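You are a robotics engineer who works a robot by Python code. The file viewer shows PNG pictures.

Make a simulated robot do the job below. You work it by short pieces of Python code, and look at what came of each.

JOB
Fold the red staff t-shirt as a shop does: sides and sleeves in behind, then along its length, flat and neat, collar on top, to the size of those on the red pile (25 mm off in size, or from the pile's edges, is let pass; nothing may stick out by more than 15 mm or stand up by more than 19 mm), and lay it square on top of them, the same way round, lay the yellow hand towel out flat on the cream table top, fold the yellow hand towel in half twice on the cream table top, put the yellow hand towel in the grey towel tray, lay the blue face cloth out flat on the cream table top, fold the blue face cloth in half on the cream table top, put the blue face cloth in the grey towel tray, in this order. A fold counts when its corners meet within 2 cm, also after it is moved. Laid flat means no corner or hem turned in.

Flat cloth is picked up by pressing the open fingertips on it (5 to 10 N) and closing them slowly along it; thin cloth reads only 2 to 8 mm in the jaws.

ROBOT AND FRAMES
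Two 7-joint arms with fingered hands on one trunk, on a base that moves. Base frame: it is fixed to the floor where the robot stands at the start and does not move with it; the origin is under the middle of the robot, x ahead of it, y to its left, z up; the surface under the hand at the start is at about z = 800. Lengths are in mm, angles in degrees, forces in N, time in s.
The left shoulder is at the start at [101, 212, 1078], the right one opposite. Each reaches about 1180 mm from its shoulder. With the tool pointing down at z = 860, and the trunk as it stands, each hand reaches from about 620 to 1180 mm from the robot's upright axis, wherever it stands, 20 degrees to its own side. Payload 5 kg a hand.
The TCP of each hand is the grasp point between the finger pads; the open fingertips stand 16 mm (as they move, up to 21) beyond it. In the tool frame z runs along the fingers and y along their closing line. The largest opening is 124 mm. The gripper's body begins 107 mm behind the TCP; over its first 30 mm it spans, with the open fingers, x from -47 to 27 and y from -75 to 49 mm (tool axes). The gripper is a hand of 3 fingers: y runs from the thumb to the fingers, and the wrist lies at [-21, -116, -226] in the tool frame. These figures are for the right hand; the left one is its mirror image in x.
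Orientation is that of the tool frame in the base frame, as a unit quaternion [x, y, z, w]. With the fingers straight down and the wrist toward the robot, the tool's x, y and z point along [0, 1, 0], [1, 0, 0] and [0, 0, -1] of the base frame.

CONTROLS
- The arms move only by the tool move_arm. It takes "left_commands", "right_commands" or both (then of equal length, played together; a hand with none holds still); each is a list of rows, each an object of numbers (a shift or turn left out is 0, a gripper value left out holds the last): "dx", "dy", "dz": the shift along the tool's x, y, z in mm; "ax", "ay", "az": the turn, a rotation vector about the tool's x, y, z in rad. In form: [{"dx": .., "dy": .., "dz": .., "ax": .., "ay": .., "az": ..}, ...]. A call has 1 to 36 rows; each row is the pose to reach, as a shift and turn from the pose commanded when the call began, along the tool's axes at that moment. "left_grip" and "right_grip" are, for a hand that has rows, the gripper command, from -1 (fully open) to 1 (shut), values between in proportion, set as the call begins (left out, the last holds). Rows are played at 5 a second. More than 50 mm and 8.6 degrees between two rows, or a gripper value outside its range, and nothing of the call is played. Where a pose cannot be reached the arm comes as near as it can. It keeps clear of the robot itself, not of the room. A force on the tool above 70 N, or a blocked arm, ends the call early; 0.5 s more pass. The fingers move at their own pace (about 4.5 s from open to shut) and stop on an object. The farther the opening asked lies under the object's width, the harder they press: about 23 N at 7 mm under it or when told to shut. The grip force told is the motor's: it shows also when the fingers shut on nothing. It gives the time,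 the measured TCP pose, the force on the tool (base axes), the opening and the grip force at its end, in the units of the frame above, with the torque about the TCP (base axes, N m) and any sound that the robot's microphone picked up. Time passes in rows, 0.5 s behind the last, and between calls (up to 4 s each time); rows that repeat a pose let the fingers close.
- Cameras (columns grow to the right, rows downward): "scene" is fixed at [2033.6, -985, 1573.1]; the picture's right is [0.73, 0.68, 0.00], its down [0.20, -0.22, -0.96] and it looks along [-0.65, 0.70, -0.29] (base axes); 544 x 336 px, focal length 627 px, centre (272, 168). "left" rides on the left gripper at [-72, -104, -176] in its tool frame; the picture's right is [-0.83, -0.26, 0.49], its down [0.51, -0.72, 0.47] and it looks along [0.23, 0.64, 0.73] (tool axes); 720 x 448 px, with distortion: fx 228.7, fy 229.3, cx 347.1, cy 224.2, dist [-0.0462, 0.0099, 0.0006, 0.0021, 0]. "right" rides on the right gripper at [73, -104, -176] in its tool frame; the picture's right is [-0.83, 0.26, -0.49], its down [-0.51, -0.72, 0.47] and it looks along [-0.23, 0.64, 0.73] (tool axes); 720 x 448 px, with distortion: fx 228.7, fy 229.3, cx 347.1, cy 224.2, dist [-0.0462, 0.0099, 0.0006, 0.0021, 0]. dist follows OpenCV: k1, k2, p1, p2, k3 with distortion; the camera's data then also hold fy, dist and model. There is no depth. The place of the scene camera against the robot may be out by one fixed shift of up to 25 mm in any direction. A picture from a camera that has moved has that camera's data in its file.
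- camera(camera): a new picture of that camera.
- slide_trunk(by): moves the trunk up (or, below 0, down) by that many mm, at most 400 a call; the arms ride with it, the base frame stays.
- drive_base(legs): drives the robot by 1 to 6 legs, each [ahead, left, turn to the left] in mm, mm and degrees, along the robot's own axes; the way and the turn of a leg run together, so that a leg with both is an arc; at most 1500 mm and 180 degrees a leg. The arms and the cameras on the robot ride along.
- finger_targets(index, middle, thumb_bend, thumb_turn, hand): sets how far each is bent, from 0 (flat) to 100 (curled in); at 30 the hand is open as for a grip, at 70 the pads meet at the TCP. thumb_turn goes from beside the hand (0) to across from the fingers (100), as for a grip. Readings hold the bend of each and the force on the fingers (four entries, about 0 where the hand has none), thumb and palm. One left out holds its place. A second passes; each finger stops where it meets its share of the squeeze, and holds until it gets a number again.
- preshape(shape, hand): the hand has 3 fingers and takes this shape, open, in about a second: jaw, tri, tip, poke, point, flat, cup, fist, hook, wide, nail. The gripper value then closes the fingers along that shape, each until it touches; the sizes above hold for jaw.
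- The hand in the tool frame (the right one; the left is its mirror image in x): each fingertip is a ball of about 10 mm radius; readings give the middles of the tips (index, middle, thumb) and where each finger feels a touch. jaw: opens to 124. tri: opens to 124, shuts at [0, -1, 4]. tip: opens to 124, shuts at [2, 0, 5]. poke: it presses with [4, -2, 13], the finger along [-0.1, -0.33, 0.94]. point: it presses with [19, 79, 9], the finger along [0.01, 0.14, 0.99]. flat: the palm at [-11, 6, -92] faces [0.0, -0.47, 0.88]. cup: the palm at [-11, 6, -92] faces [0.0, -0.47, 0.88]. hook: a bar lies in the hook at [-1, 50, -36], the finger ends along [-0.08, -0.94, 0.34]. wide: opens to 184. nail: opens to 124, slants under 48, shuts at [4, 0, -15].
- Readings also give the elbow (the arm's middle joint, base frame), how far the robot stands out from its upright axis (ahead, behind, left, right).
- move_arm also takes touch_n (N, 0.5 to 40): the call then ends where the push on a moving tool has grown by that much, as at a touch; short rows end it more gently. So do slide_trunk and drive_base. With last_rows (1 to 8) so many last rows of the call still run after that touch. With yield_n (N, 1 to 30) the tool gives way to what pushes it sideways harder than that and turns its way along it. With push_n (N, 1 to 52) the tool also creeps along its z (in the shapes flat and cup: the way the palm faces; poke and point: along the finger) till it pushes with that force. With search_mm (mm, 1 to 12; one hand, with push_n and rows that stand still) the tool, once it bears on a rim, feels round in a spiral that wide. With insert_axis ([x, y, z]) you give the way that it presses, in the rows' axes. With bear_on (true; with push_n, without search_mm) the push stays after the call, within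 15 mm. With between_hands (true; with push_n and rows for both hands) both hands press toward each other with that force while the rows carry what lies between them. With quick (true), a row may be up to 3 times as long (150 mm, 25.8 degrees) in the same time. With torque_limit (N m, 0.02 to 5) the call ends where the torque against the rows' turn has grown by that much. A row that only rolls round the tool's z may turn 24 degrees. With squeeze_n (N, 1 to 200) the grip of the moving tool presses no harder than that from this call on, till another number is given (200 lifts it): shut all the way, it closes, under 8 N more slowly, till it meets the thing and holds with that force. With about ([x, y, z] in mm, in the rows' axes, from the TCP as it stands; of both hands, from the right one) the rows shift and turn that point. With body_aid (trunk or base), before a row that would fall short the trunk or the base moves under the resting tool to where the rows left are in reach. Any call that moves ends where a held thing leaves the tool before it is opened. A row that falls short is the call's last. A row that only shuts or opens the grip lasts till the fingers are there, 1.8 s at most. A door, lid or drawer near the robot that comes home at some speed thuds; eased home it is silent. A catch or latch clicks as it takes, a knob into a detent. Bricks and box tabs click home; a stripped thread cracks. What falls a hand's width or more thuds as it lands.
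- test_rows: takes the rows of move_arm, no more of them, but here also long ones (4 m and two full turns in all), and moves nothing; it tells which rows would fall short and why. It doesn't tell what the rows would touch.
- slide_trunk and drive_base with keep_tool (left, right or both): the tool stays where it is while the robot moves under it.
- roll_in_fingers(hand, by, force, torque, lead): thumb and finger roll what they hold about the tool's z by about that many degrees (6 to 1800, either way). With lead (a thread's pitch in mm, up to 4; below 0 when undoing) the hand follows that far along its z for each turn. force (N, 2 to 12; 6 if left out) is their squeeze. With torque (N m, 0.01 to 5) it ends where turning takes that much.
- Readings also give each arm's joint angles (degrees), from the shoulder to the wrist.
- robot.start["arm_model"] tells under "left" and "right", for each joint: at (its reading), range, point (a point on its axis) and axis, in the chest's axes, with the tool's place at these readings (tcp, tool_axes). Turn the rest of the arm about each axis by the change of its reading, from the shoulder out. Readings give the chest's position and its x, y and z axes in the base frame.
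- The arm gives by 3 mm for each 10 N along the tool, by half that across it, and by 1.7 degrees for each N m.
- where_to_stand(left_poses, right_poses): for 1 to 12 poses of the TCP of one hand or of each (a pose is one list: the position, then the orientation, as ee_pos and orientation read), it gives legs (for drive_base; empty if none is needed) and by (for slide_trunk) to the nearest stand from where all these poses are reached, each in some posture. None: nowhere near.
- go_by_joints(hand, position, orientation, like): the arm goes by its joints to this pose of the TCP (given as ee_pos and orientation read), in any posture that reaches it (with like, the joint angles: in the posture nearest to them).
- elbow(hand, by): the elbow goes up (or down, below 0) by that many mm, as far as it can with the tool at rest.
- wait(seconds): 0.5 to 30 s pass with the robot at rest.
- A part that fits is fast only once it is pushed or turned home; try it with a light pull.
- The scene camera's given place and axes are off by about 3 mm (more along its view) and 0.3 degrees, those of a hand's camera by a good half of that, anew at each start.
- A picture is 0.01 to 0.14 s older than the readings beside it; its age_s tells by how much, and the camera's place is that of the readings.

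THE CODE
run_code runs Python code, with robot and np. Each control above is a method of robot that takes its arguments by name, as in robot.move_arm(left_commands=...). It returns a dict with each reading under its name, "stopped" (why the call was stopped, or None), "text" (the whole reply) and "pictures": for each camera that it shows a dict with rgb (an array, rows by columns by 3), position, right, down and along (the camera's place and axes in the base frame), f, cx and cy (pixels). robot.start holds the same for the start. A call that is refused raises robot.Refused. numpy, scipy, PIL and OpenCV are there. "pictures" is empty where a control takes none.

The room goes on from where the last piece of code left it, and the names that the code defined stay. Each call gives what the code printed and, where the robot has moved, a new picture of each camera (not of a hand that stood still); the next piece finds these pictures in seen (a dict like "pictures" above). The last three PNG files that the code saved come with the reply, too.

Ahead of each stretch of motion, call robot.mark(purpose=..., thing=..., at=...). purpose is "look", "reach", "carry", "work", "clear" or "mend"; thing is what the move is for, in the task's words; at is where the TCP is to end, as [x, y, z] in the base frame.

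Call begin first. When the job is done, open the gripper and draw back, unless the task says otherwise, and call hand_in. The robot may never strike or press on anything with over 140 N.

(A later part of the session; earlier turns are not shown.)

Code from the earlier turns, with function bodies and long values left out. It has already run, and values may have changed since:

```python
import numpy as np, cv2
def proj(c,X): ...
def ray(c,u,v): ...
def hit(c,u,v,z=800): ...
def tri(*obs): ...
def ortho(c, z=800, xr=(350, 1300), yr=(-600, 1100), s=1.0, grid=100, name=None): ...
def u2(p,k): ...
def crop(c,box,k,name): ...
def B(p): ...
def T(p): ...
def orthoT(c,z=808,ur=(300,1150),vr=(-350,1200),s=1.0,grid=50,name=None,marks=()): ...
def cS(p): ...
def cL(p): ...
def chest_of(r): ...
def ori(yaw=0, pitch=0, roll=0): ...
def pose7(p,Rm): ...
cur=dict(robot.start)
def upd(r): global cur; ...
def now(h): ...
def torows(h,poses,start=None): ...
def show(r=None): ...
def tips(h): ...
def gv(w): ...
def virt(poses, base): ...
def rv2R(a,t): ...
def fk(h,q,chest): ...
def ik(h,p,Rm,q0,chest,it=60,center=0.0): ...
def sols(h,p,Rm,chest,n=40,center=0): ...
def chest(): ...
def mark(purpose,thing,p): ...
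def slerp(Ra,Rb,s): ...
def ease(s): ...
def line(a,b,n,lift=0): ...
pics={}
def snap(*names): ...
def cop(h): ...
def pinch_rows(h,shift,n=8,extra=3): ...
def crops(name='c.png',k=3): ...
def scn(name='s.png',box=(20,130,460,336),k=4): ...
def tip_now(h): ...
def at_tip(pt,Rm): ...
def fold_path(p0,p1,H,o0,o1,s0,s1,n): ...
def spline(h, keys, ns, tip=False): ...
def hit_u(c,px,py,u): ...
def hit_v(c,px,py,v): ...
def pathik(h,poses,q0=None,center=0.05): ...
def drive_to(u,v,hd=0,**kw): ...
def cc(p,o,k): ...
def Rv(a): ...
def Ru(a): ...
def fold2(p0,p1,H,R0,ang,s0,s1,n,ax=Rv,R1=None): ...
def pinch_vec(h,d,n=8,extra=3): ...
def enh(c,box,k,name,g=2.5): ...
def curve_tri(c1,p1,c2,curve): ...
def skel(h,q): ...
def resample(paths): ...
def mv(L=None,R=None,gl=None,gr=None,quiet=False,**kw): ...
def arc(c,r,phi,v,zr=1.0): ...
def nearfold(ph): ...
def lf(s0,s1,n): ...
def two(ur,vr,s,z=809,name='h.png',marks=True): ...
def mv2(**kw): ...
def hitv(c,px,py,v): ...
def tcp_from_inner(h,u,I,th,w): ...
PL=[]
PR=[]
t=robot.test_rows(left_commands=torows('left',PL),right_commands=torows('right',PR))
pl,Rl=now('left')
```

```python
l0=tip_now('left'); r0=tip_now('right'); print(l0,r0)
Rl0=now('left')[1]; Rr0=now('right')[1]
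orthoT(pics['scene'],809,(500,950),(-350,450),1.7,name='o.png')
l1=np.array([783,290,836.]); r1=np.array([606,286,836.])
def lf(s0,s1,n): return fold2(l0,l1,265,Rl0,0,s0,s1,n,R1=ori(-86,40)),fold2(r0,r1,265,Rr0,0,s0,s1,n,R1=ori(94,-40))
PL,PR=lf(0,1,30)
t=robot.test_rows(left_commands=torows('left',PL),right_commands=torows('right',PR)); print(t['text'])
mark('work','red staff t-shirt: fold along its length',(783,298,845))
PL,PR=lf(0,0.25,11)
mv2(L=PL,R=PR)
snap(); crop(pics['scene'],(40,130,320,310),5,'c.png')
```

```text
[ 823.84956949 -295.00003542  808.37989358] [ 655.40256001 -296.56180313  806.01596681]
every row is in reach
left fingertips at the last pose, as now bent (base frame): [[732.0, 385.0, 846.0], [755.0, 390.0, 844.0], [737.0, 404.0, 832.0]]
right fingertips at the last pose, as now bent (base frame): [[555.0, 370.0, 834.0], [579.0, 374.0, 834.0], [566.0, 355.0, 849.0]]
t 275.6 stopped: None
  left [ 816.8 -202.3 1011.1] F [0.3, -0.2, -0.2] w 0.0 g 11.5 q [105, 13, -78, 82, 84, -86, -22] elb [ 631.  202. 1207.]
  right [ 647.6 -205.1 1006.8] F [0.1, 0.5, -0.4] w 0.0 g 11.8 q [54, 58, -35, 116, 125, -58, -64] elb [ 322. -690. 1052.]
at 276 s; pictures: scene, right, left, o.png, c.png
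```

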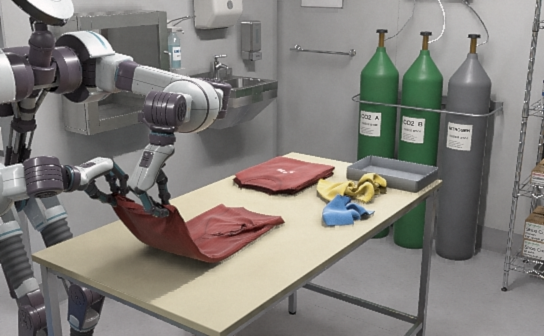

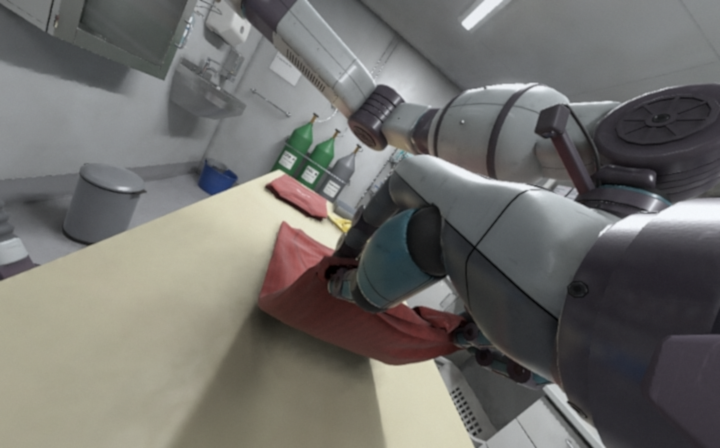

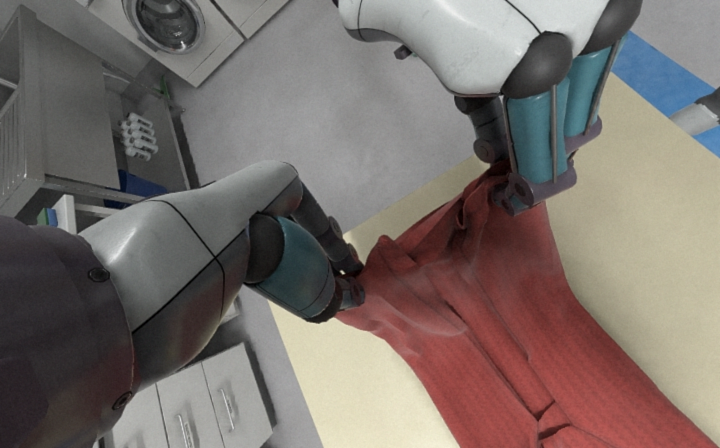

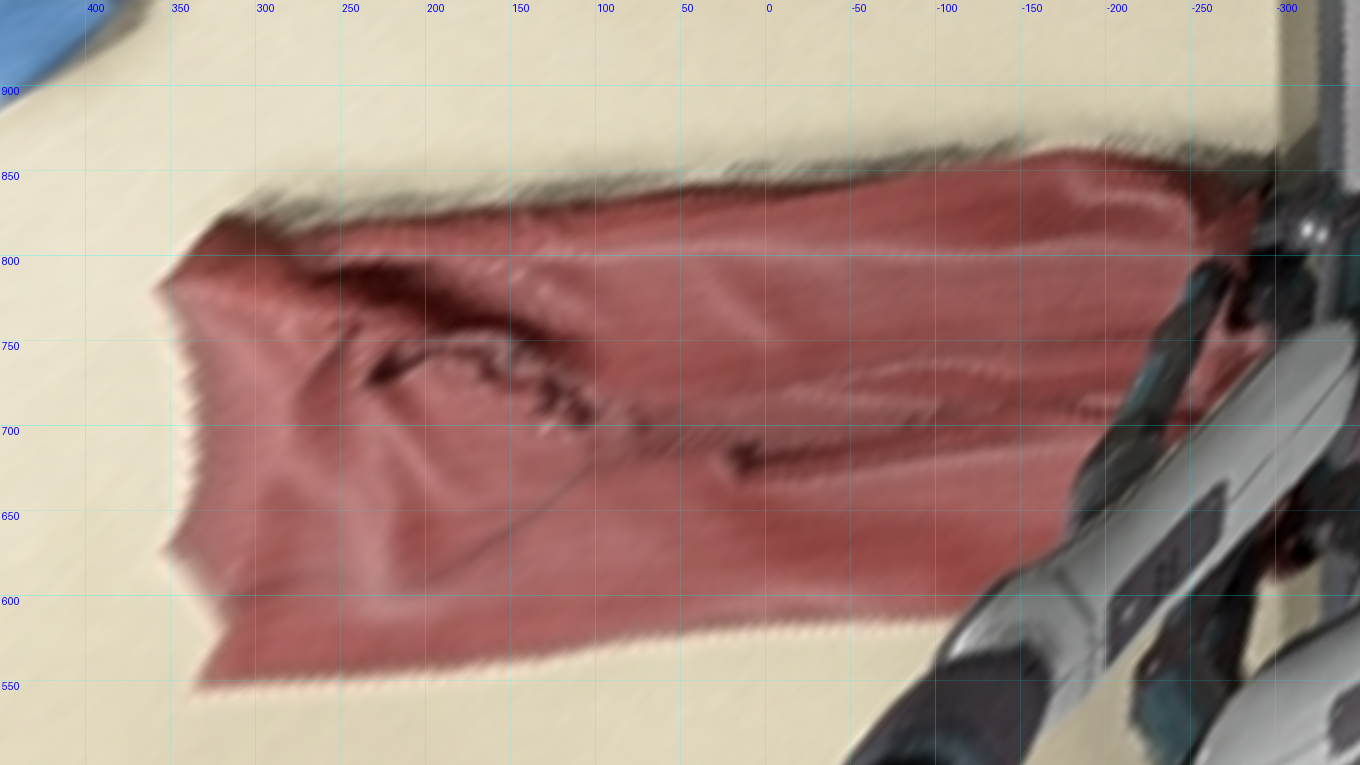

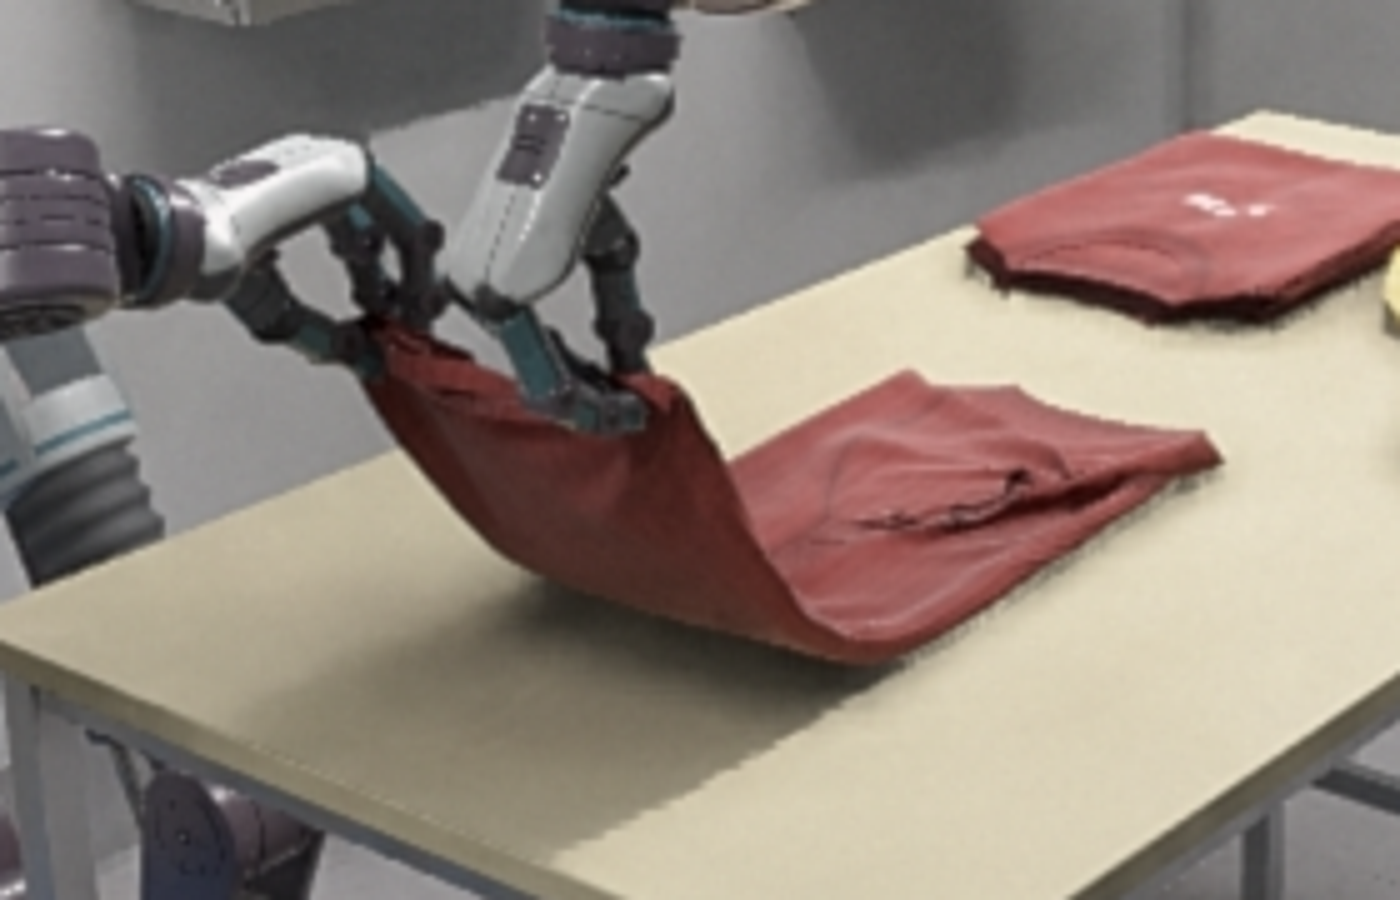

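```python
l1=np.array([777,298,838.]); r1=np.array([600,292,838.])
PL,PR=lf(0.25,0.88,22)
mv2(L=PL,R=PR)
snap(); crop(pics['scene'],(110,130,320,290),7,'c.png')
two((480,900),(-80,420),1.5)
```

```text
t 281.2 stopped: None
  left [777.8 272.3 943.4] F [-1.4, -0.2, -0.9] w 0.0 g 12.3 q [66, 62, -44, 82, 136, -75, -86] elb [ 345.  539. 1109.]
  right [604.5 266.8 944.2] F [0.7, 0.0, 0.3] w 0.0 g 11.9 q [104, -11, -90, 83, 80, -82, 0] elb [ 617. -172. 1196.]
at 281 s; pictures: scene, right, left, c.png, h.png
```

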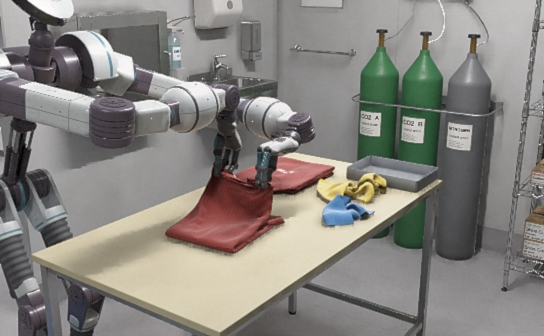

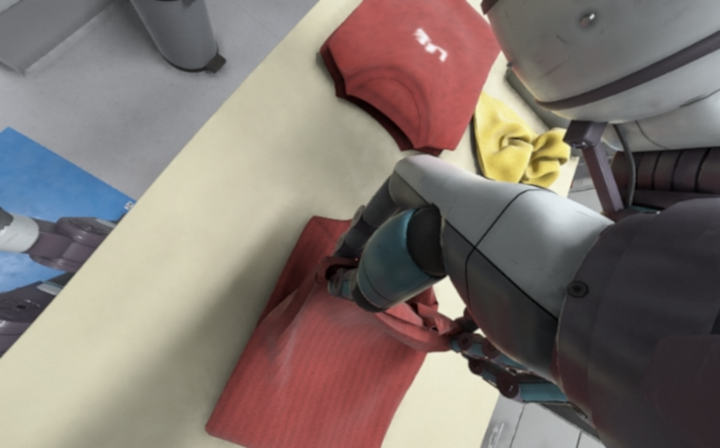

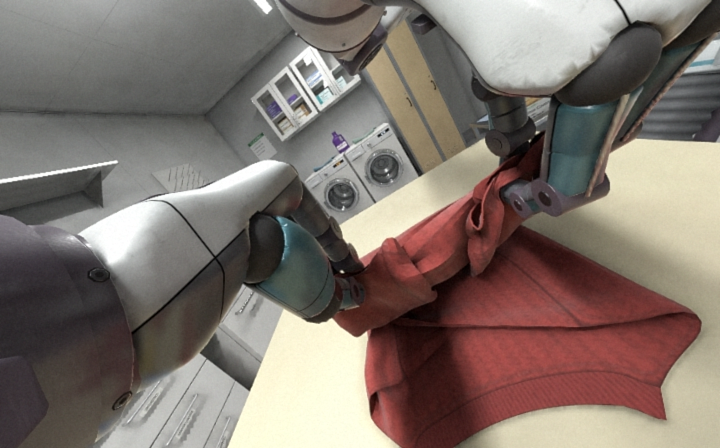

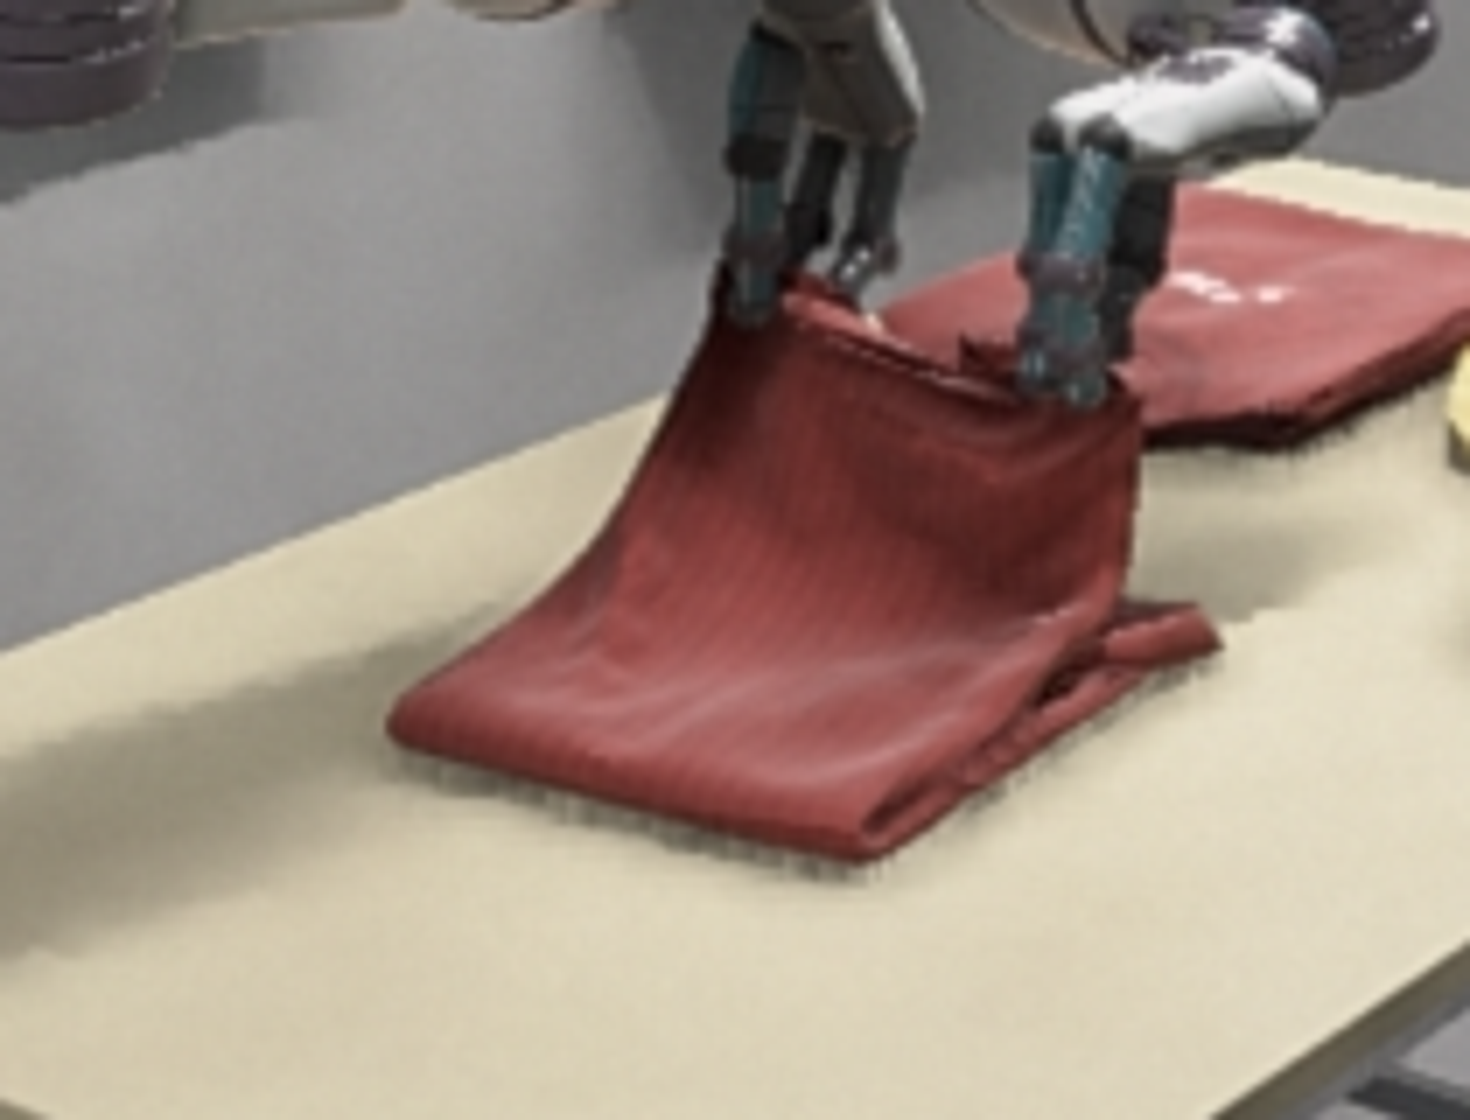

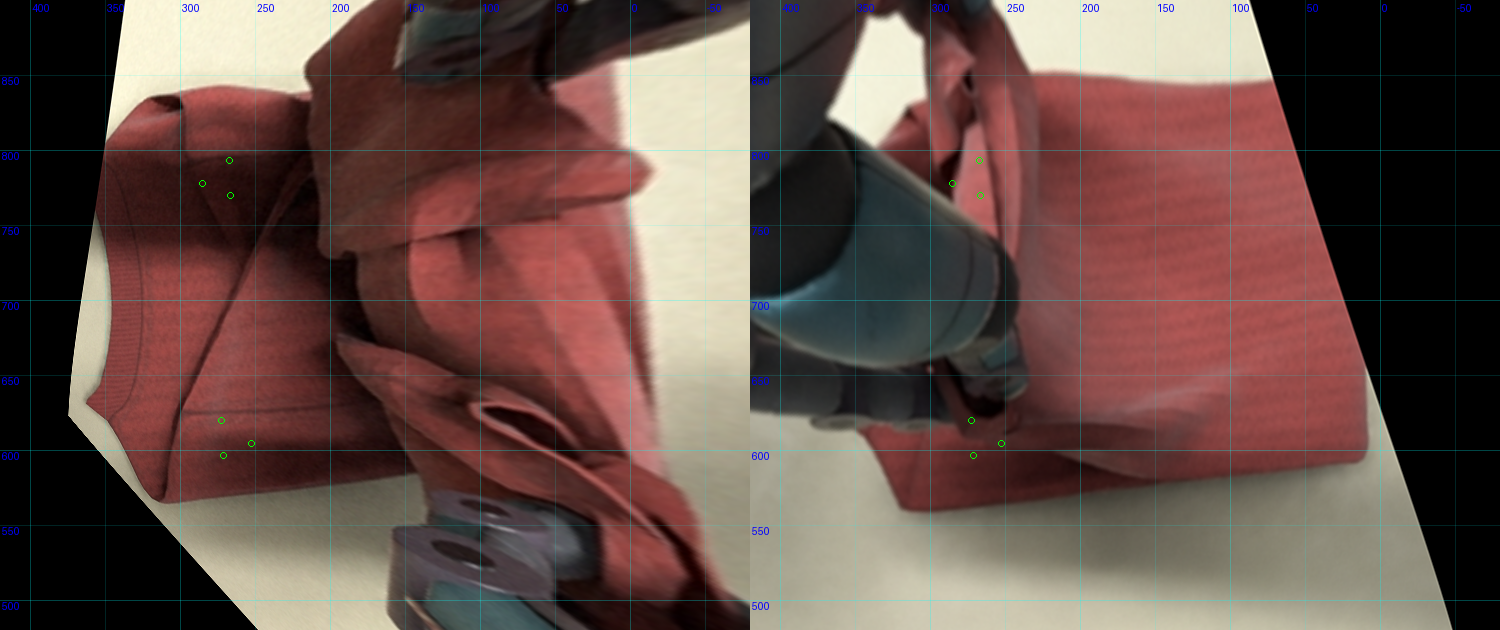

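```python
Rl1=ori(-86,42); Rr1=ori(94,-42)
PL=spline('left',[at_tip((778,290,880),ori(-86,36)),at_tip((778,303,834),Rl1)],[3,4])
PR=spline('right',[at_tip((601,284,880),ori(94,-35)),at_tip((599,297,830),Rr1)],[3,4])
ex=[PL[-1],(PL[-1][0]+[0,42,22],Rl1)]; exr=[PR[-1],(PR[-1][0]+[0,42,22],ori(94,-30))]
t=robot.test_rows(left_commands=torows('left',PL+ex),right_commands=torows('right',PR+exr)); print(t['text'])
mv2(L=PL,R=PR)
snap(); crop(pics['scene'],(110,130,320,290),7,'c.png')
two((480,900),(-80,420),1.5)
```

```text
right hand would fall short: row 7, 8 (row 7: joint 2 at its end (1 is at the shoulder); short by 6.0 mm and 1.0 degrees; another posture of the arm reaches the last pose; with body_aid the robot looks for a place from which the rows are in reach)
left fingertips at the last pose, as now bent (base frame): [[720.0, 441.0, 863.0], [743.0, 444.0, 863.0], [725.0, 457.0, 851.0]]
right fingertips at the last pose, as now bent (base frame): [[541.0, 422.0, 853.0], [565.0, 426.0, 854.0], [553.0, 405.0, 865.0]]
t 283.7 stopped: None
  left [776.8 311.1 842.8] F [-1.4, 0.5, -1.0] w 0.0 g 11.9 q [60, 55, -42, 63, 145, -85, -103] elb [ 356.  505. 1050.]
  right [598.4 301.9 843.9] F [1.0, 0.4, 0.6] w 0.0 g 12.1 q [94, -24, -93, 63, 71, -91, -7] elb [ 560.  -74. 1128.]
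!! None ['right hand out of reach, approached as far as the arm can: row 7 (row 7: joint 2 at its end (1 is at the shoulder); short by 6.0 mm and 1.0 degrees)']
at 284 s; pictures: scene, right, left, c.png, h.png
```

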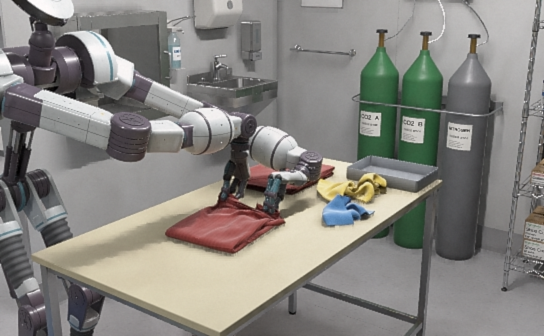

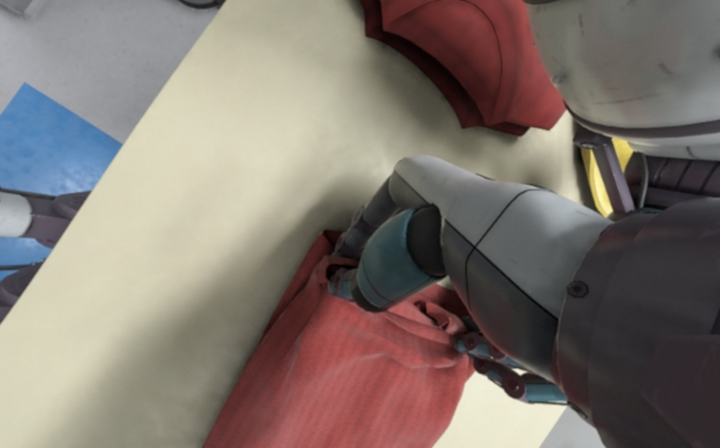

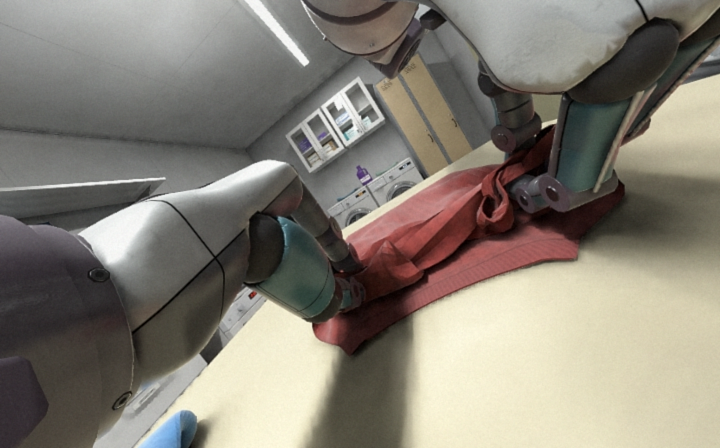

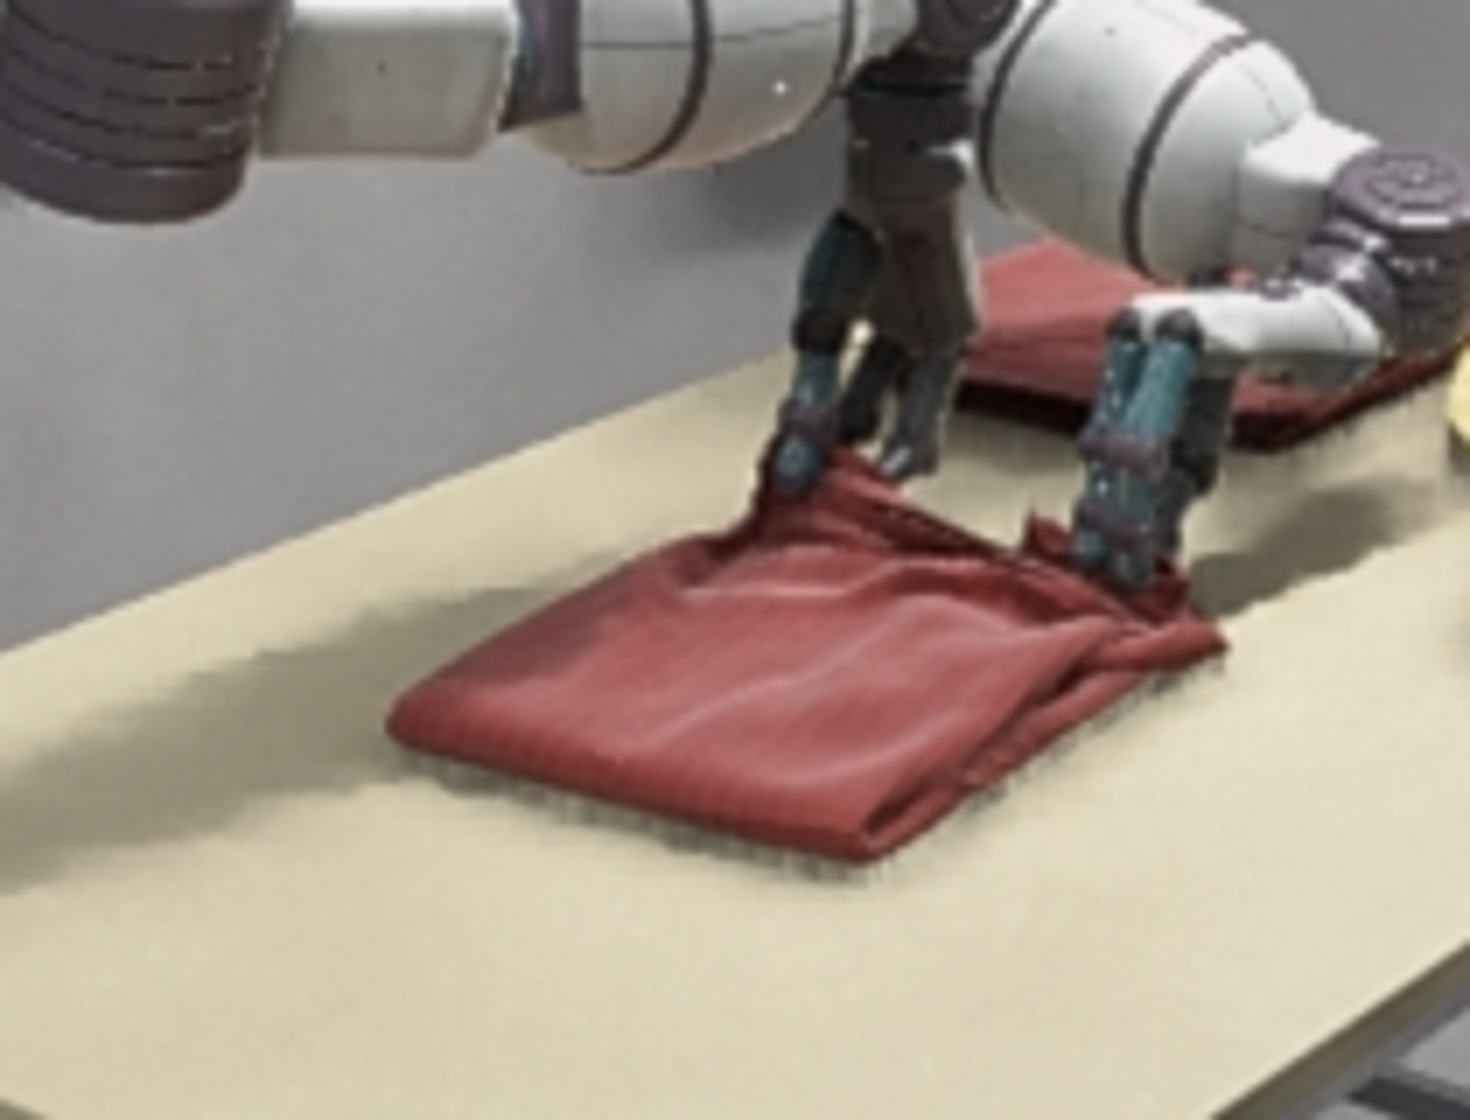

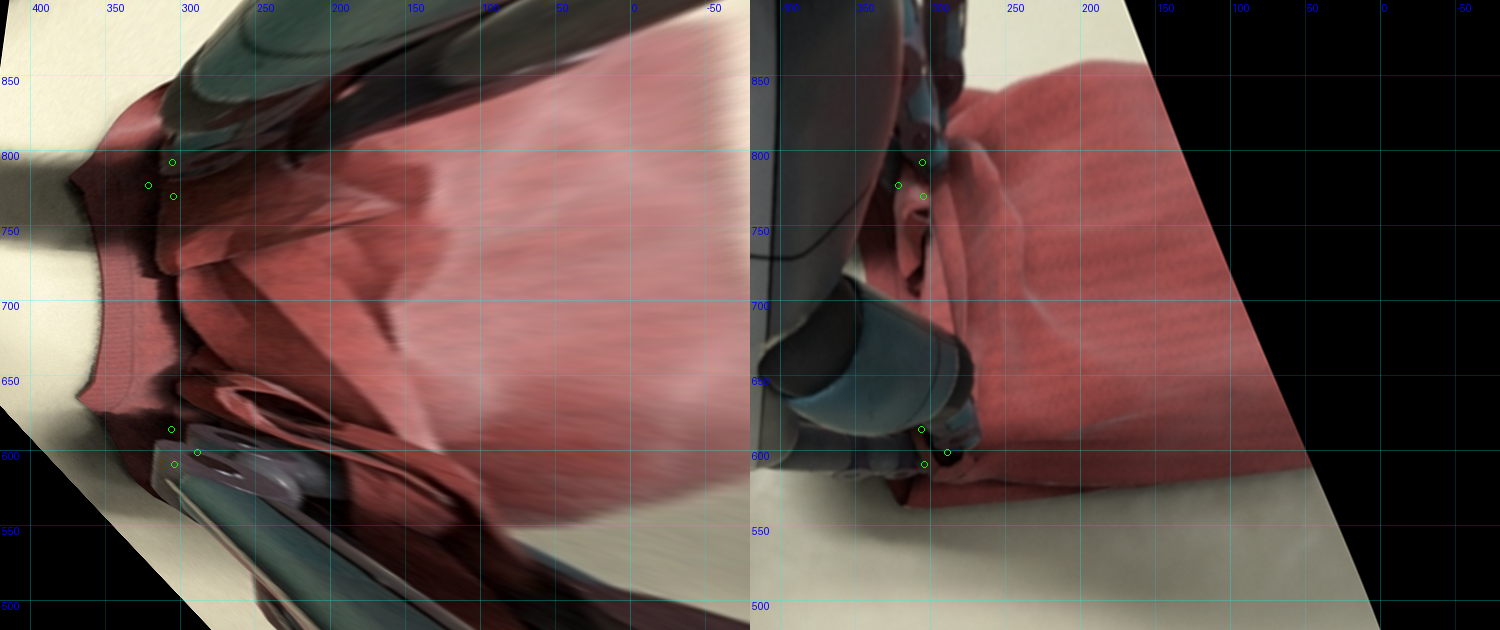

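```python
PL=spline('left',[at_tip((777,318,831),ori(-86,40))],[4])
PR=spline('right',[at_tip((598,312,829),ori(94,-32))],[4])
mv2(L=PL,R=PR,quiet=True)
mark('clear','red staff t-shirt',(775,365,900))
PL=spline('left',[at_tip((777,323,833),ori(-86,40)),at_tip((776,356,846),ori(-86,32)),at_tip((776,345,910),ori(-86,12))],[3,4,4])
PR=spline('right',[at_tip((598,316,832),ori(94,-31)),at_tip((596,350,845),ori(94,-20)),at_tip((596,340,910),ori(94,-5))],[3,4,4])
t=robot.test_rows(left_commands=torows('left',PL),right_commands=torows('right',PR)); print(t['text'])
mv(L=PL,R=PR,gl=gv(22),gr=gv(22))
snap(); crop(pics['scene'],(110,130,320,290),7,'c.png')
two((480,900),(-80,420),1.5)
```

```text
every row is in reach
left fingertips at the last pose, as now bent (base frame): [[719.0, 436.0, 917.0], [742.0, 440.0, 917.0], [723.0, 457.0, 914.0]]
right fingertips at the last pose, as now bent (base frame): [[539.0, 419.0, 916.0], [563.0, 423.0, 917.0], [551.0, 400.0, 919.0]]
t 287.7 stopped: None
  left [775.6 347.9 921.6] F [-0.1, 0.0, -0.8] w 22.6 g 0.1 q [72, 66, -50, 81, 122, -78, -82] elb [ 344.  551. 1142.]
  right [595.2 341.  922.5] F [0.0, 0.3, 0.2] w 23.0 g 0.2 q [96, -8, -86, 86, 72, -63, -2] elb [ 606. -196. 1129.]
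at 288 s; pictures: scene, right, left, c.png, h.png
```

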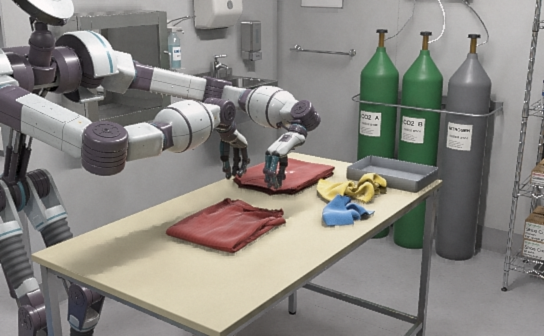

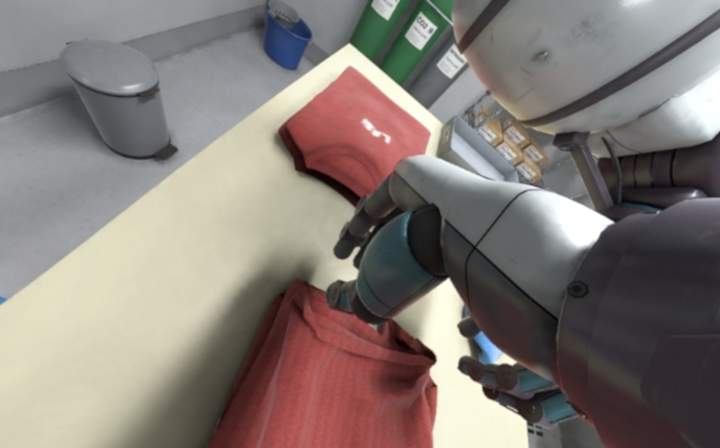

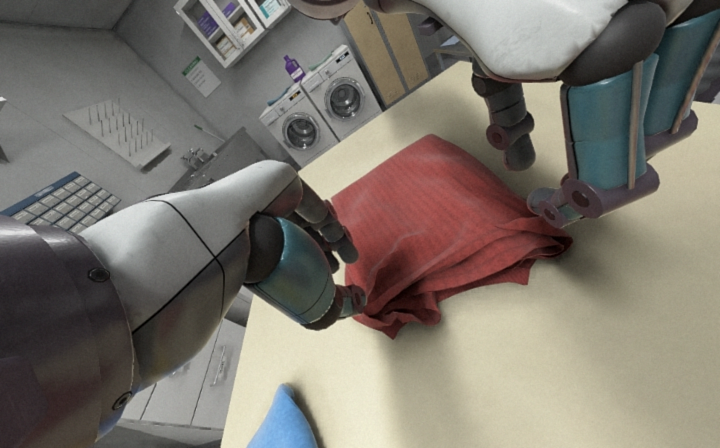

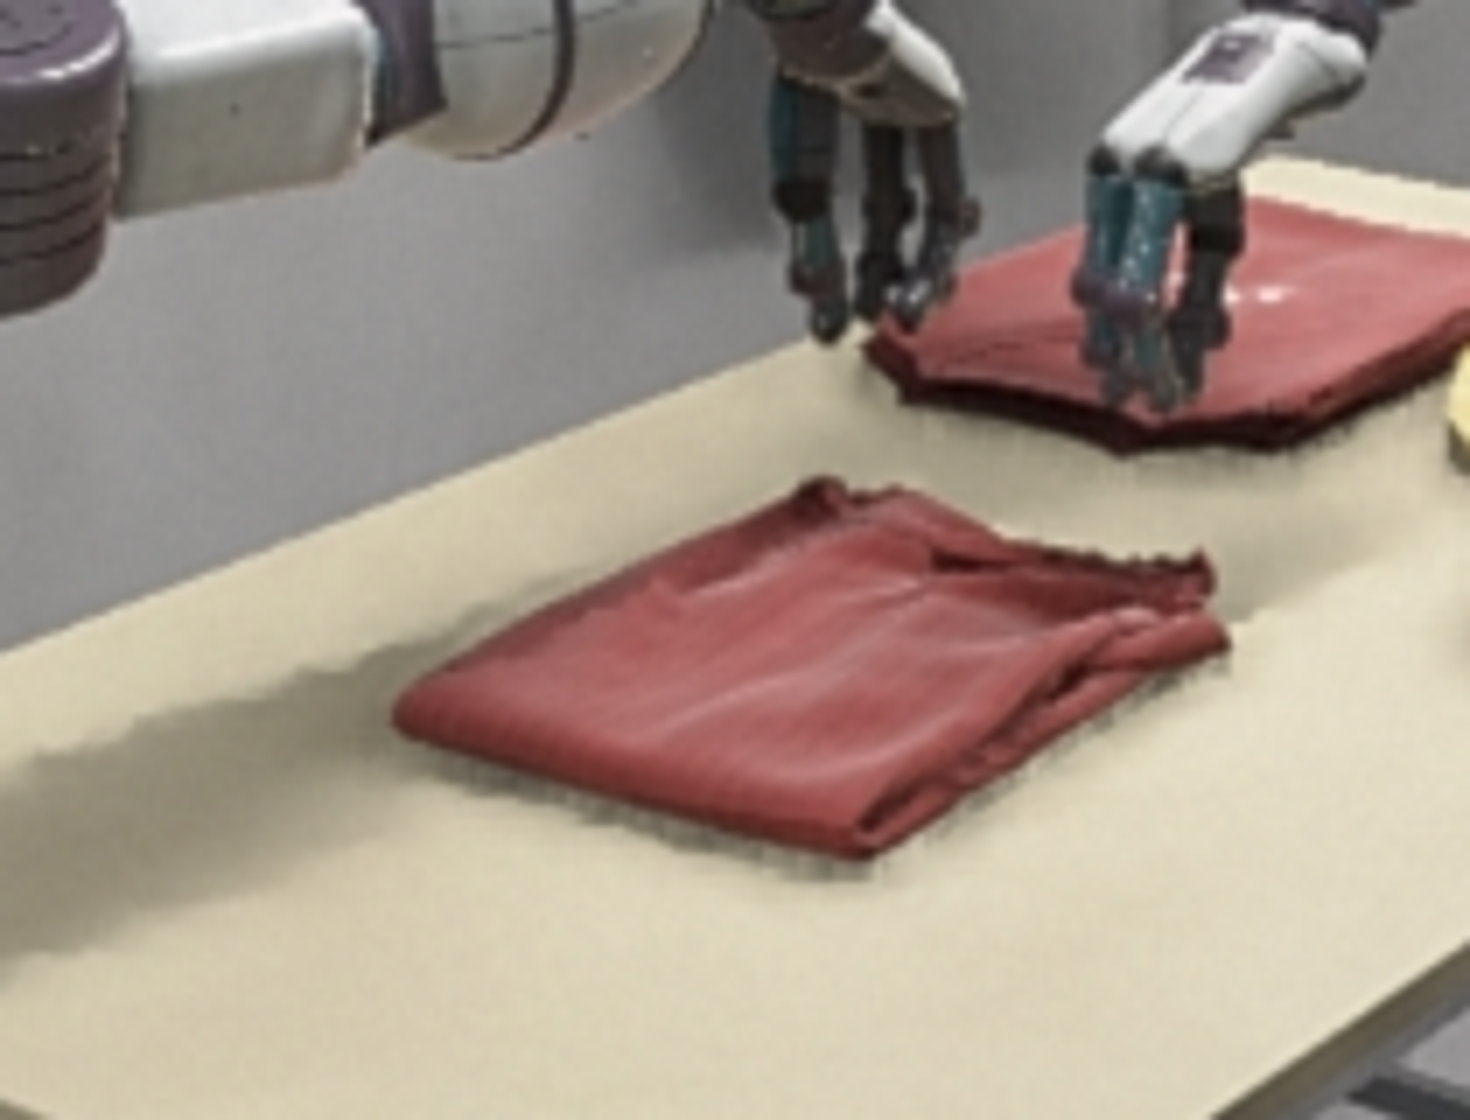

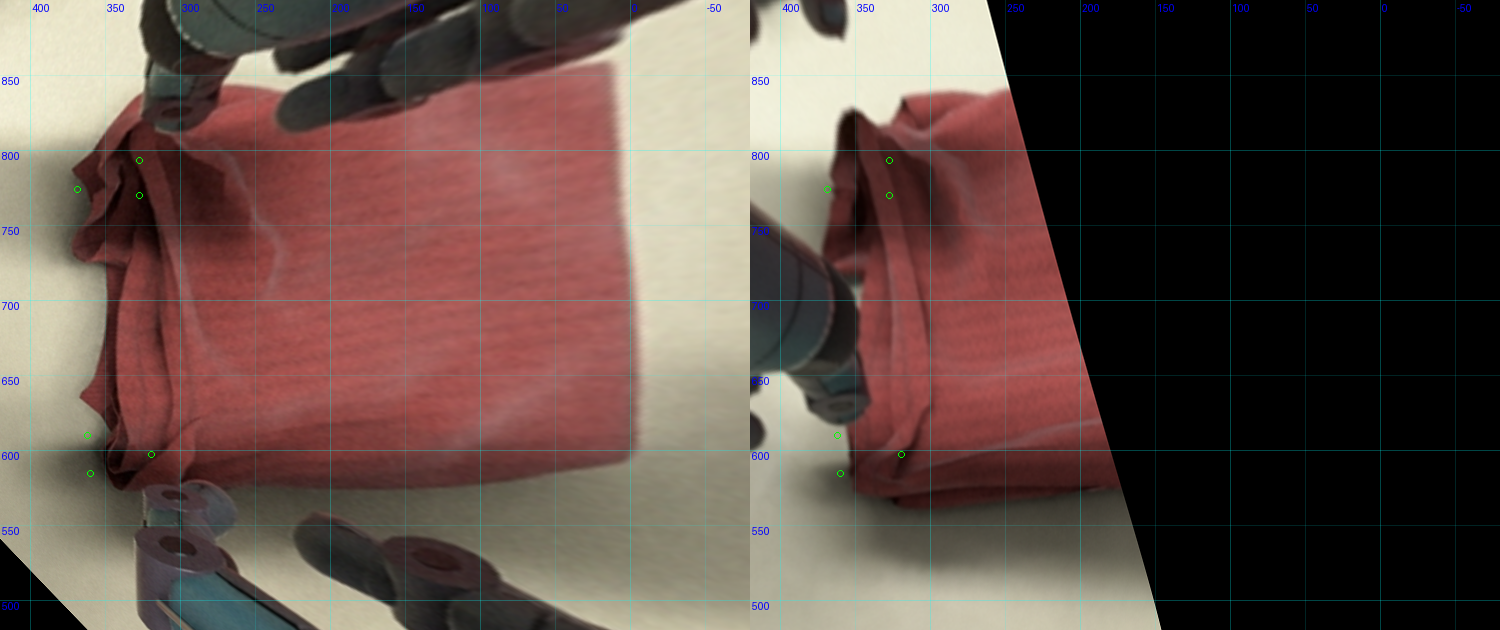

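```python
S5=dict(pics)
crop(pics['left'],(330,190,590,360),5,'a.png')
crop(pics['right'],(250,265,450,400),6,'b.png')
orthoT(pics['right'],838,(380,760),(460,920),2.8,name='o.png')
```

```text
at 288 s; pictures: a.png, b.png, o.png
```

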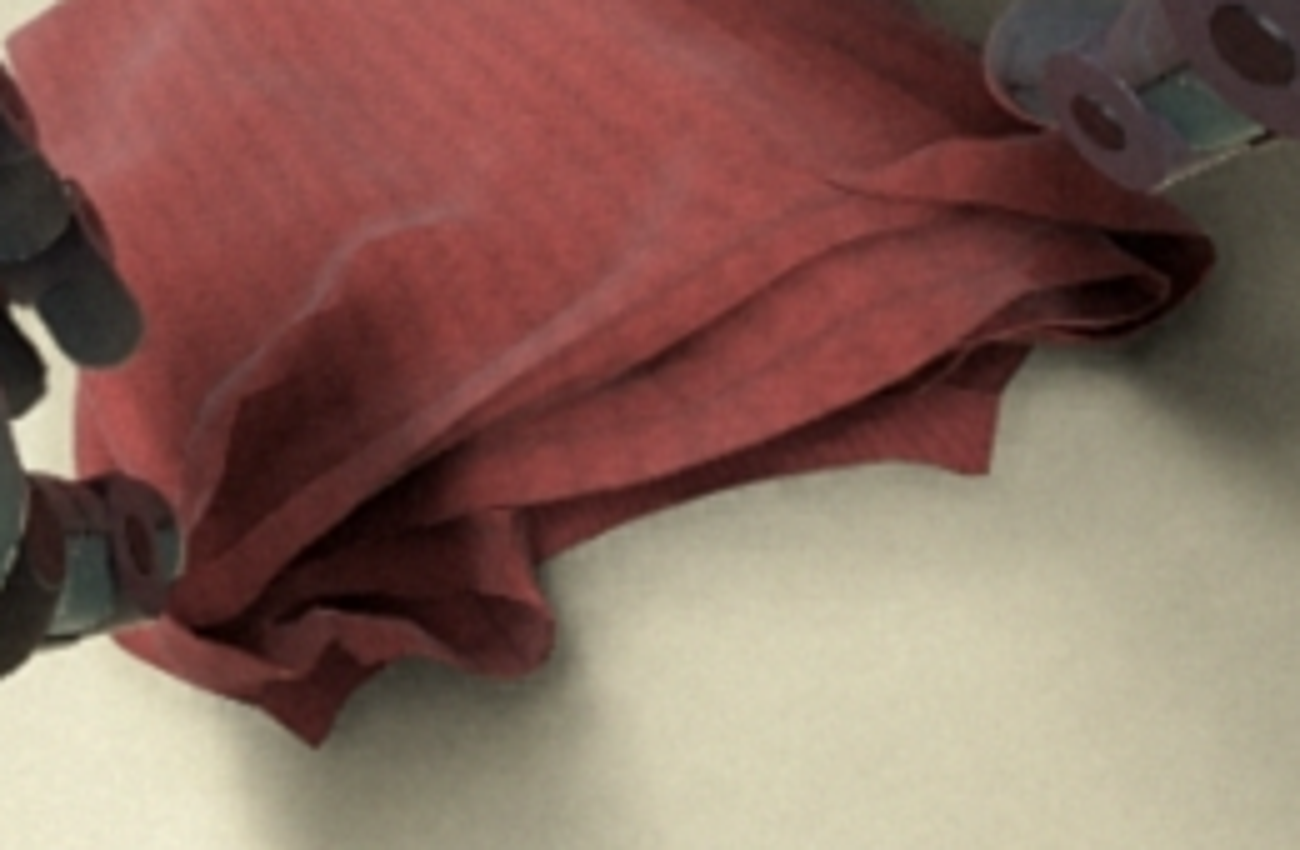

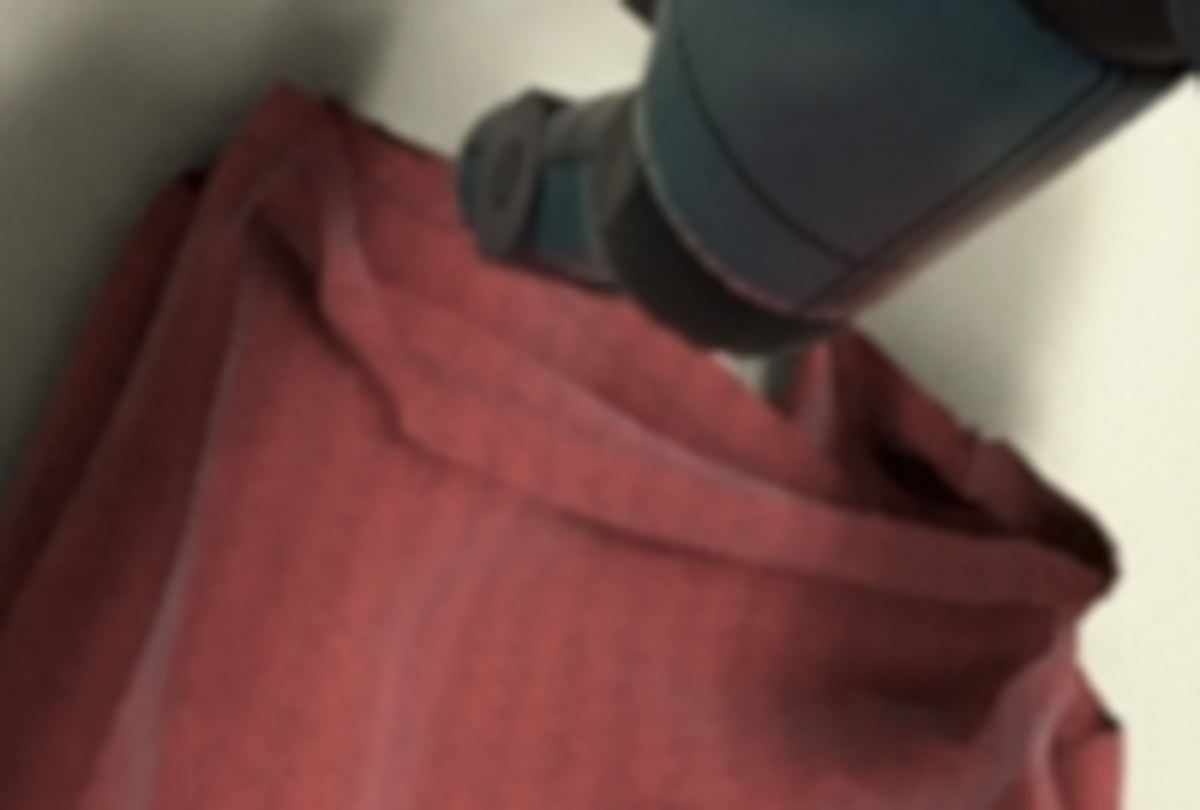

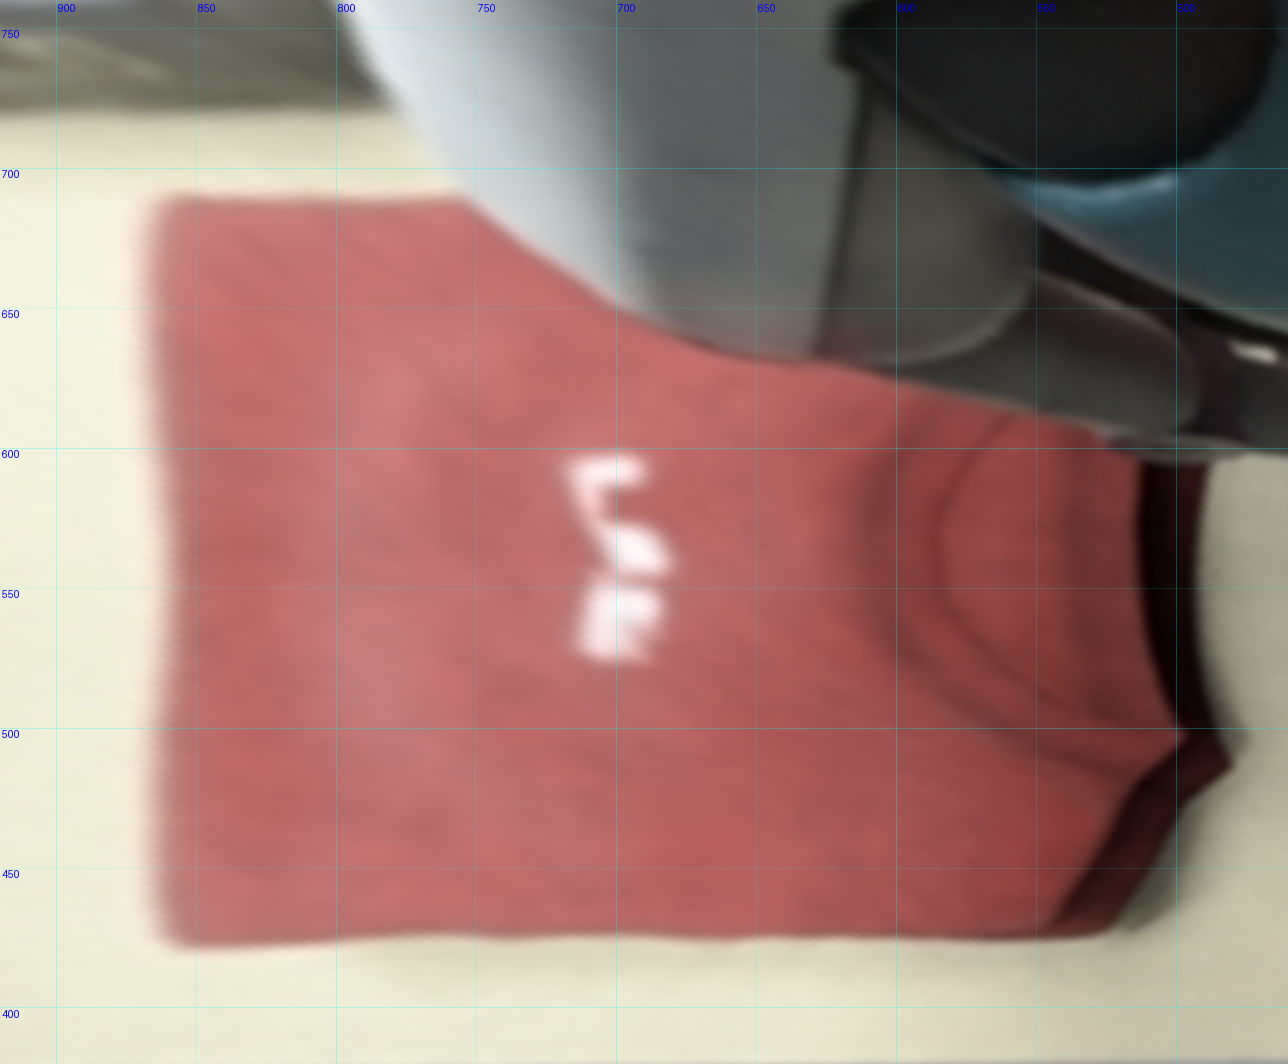

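```python
mark('reach','red staff t-shirt: folded end',(815,35,825))
RLf=ori(-86.5,-9); RRf=ori(93.5,9)
PL=spline('left',[((815,34,880),RLf)],[12]); PR=spline('right',[((630,20,880),RRf)],[12])
mv2(L=PL,R=PR,gl=gv(32),gr=gv(32))
snap(); S6=dict(pics); crop(pics['scene'],(110,130,320,290),7,'c.png')
two((540,900),(-60,400),1.6,z=816)
for px in [(130,150),(165,150),(100,100)]: print(T(hit(S5['right'],*px,0)).round(0))
```

```text
t 290.6 stopped: None
  left [813.8  33.2 879.9] F [0.3, -0.2, -0.1] w 31.0 g 0.0 q [85, 41, -66, 93, 87, -73, -42] elb [ 506.  414. 1100.]
  right [630.2  19.8 879.3] F [-0.3, 0.5, 0.1] w 31.5 g 0.0 q [85, 36, -81, 114, 83, -49, -24] elb [ 520. -548. 1083.]
[-271.  730.    0.]
[-182.  828.    0.]
[-548.  860.    0.]
at 291 s; pictures: scene, right, left, c.png, h.png
```

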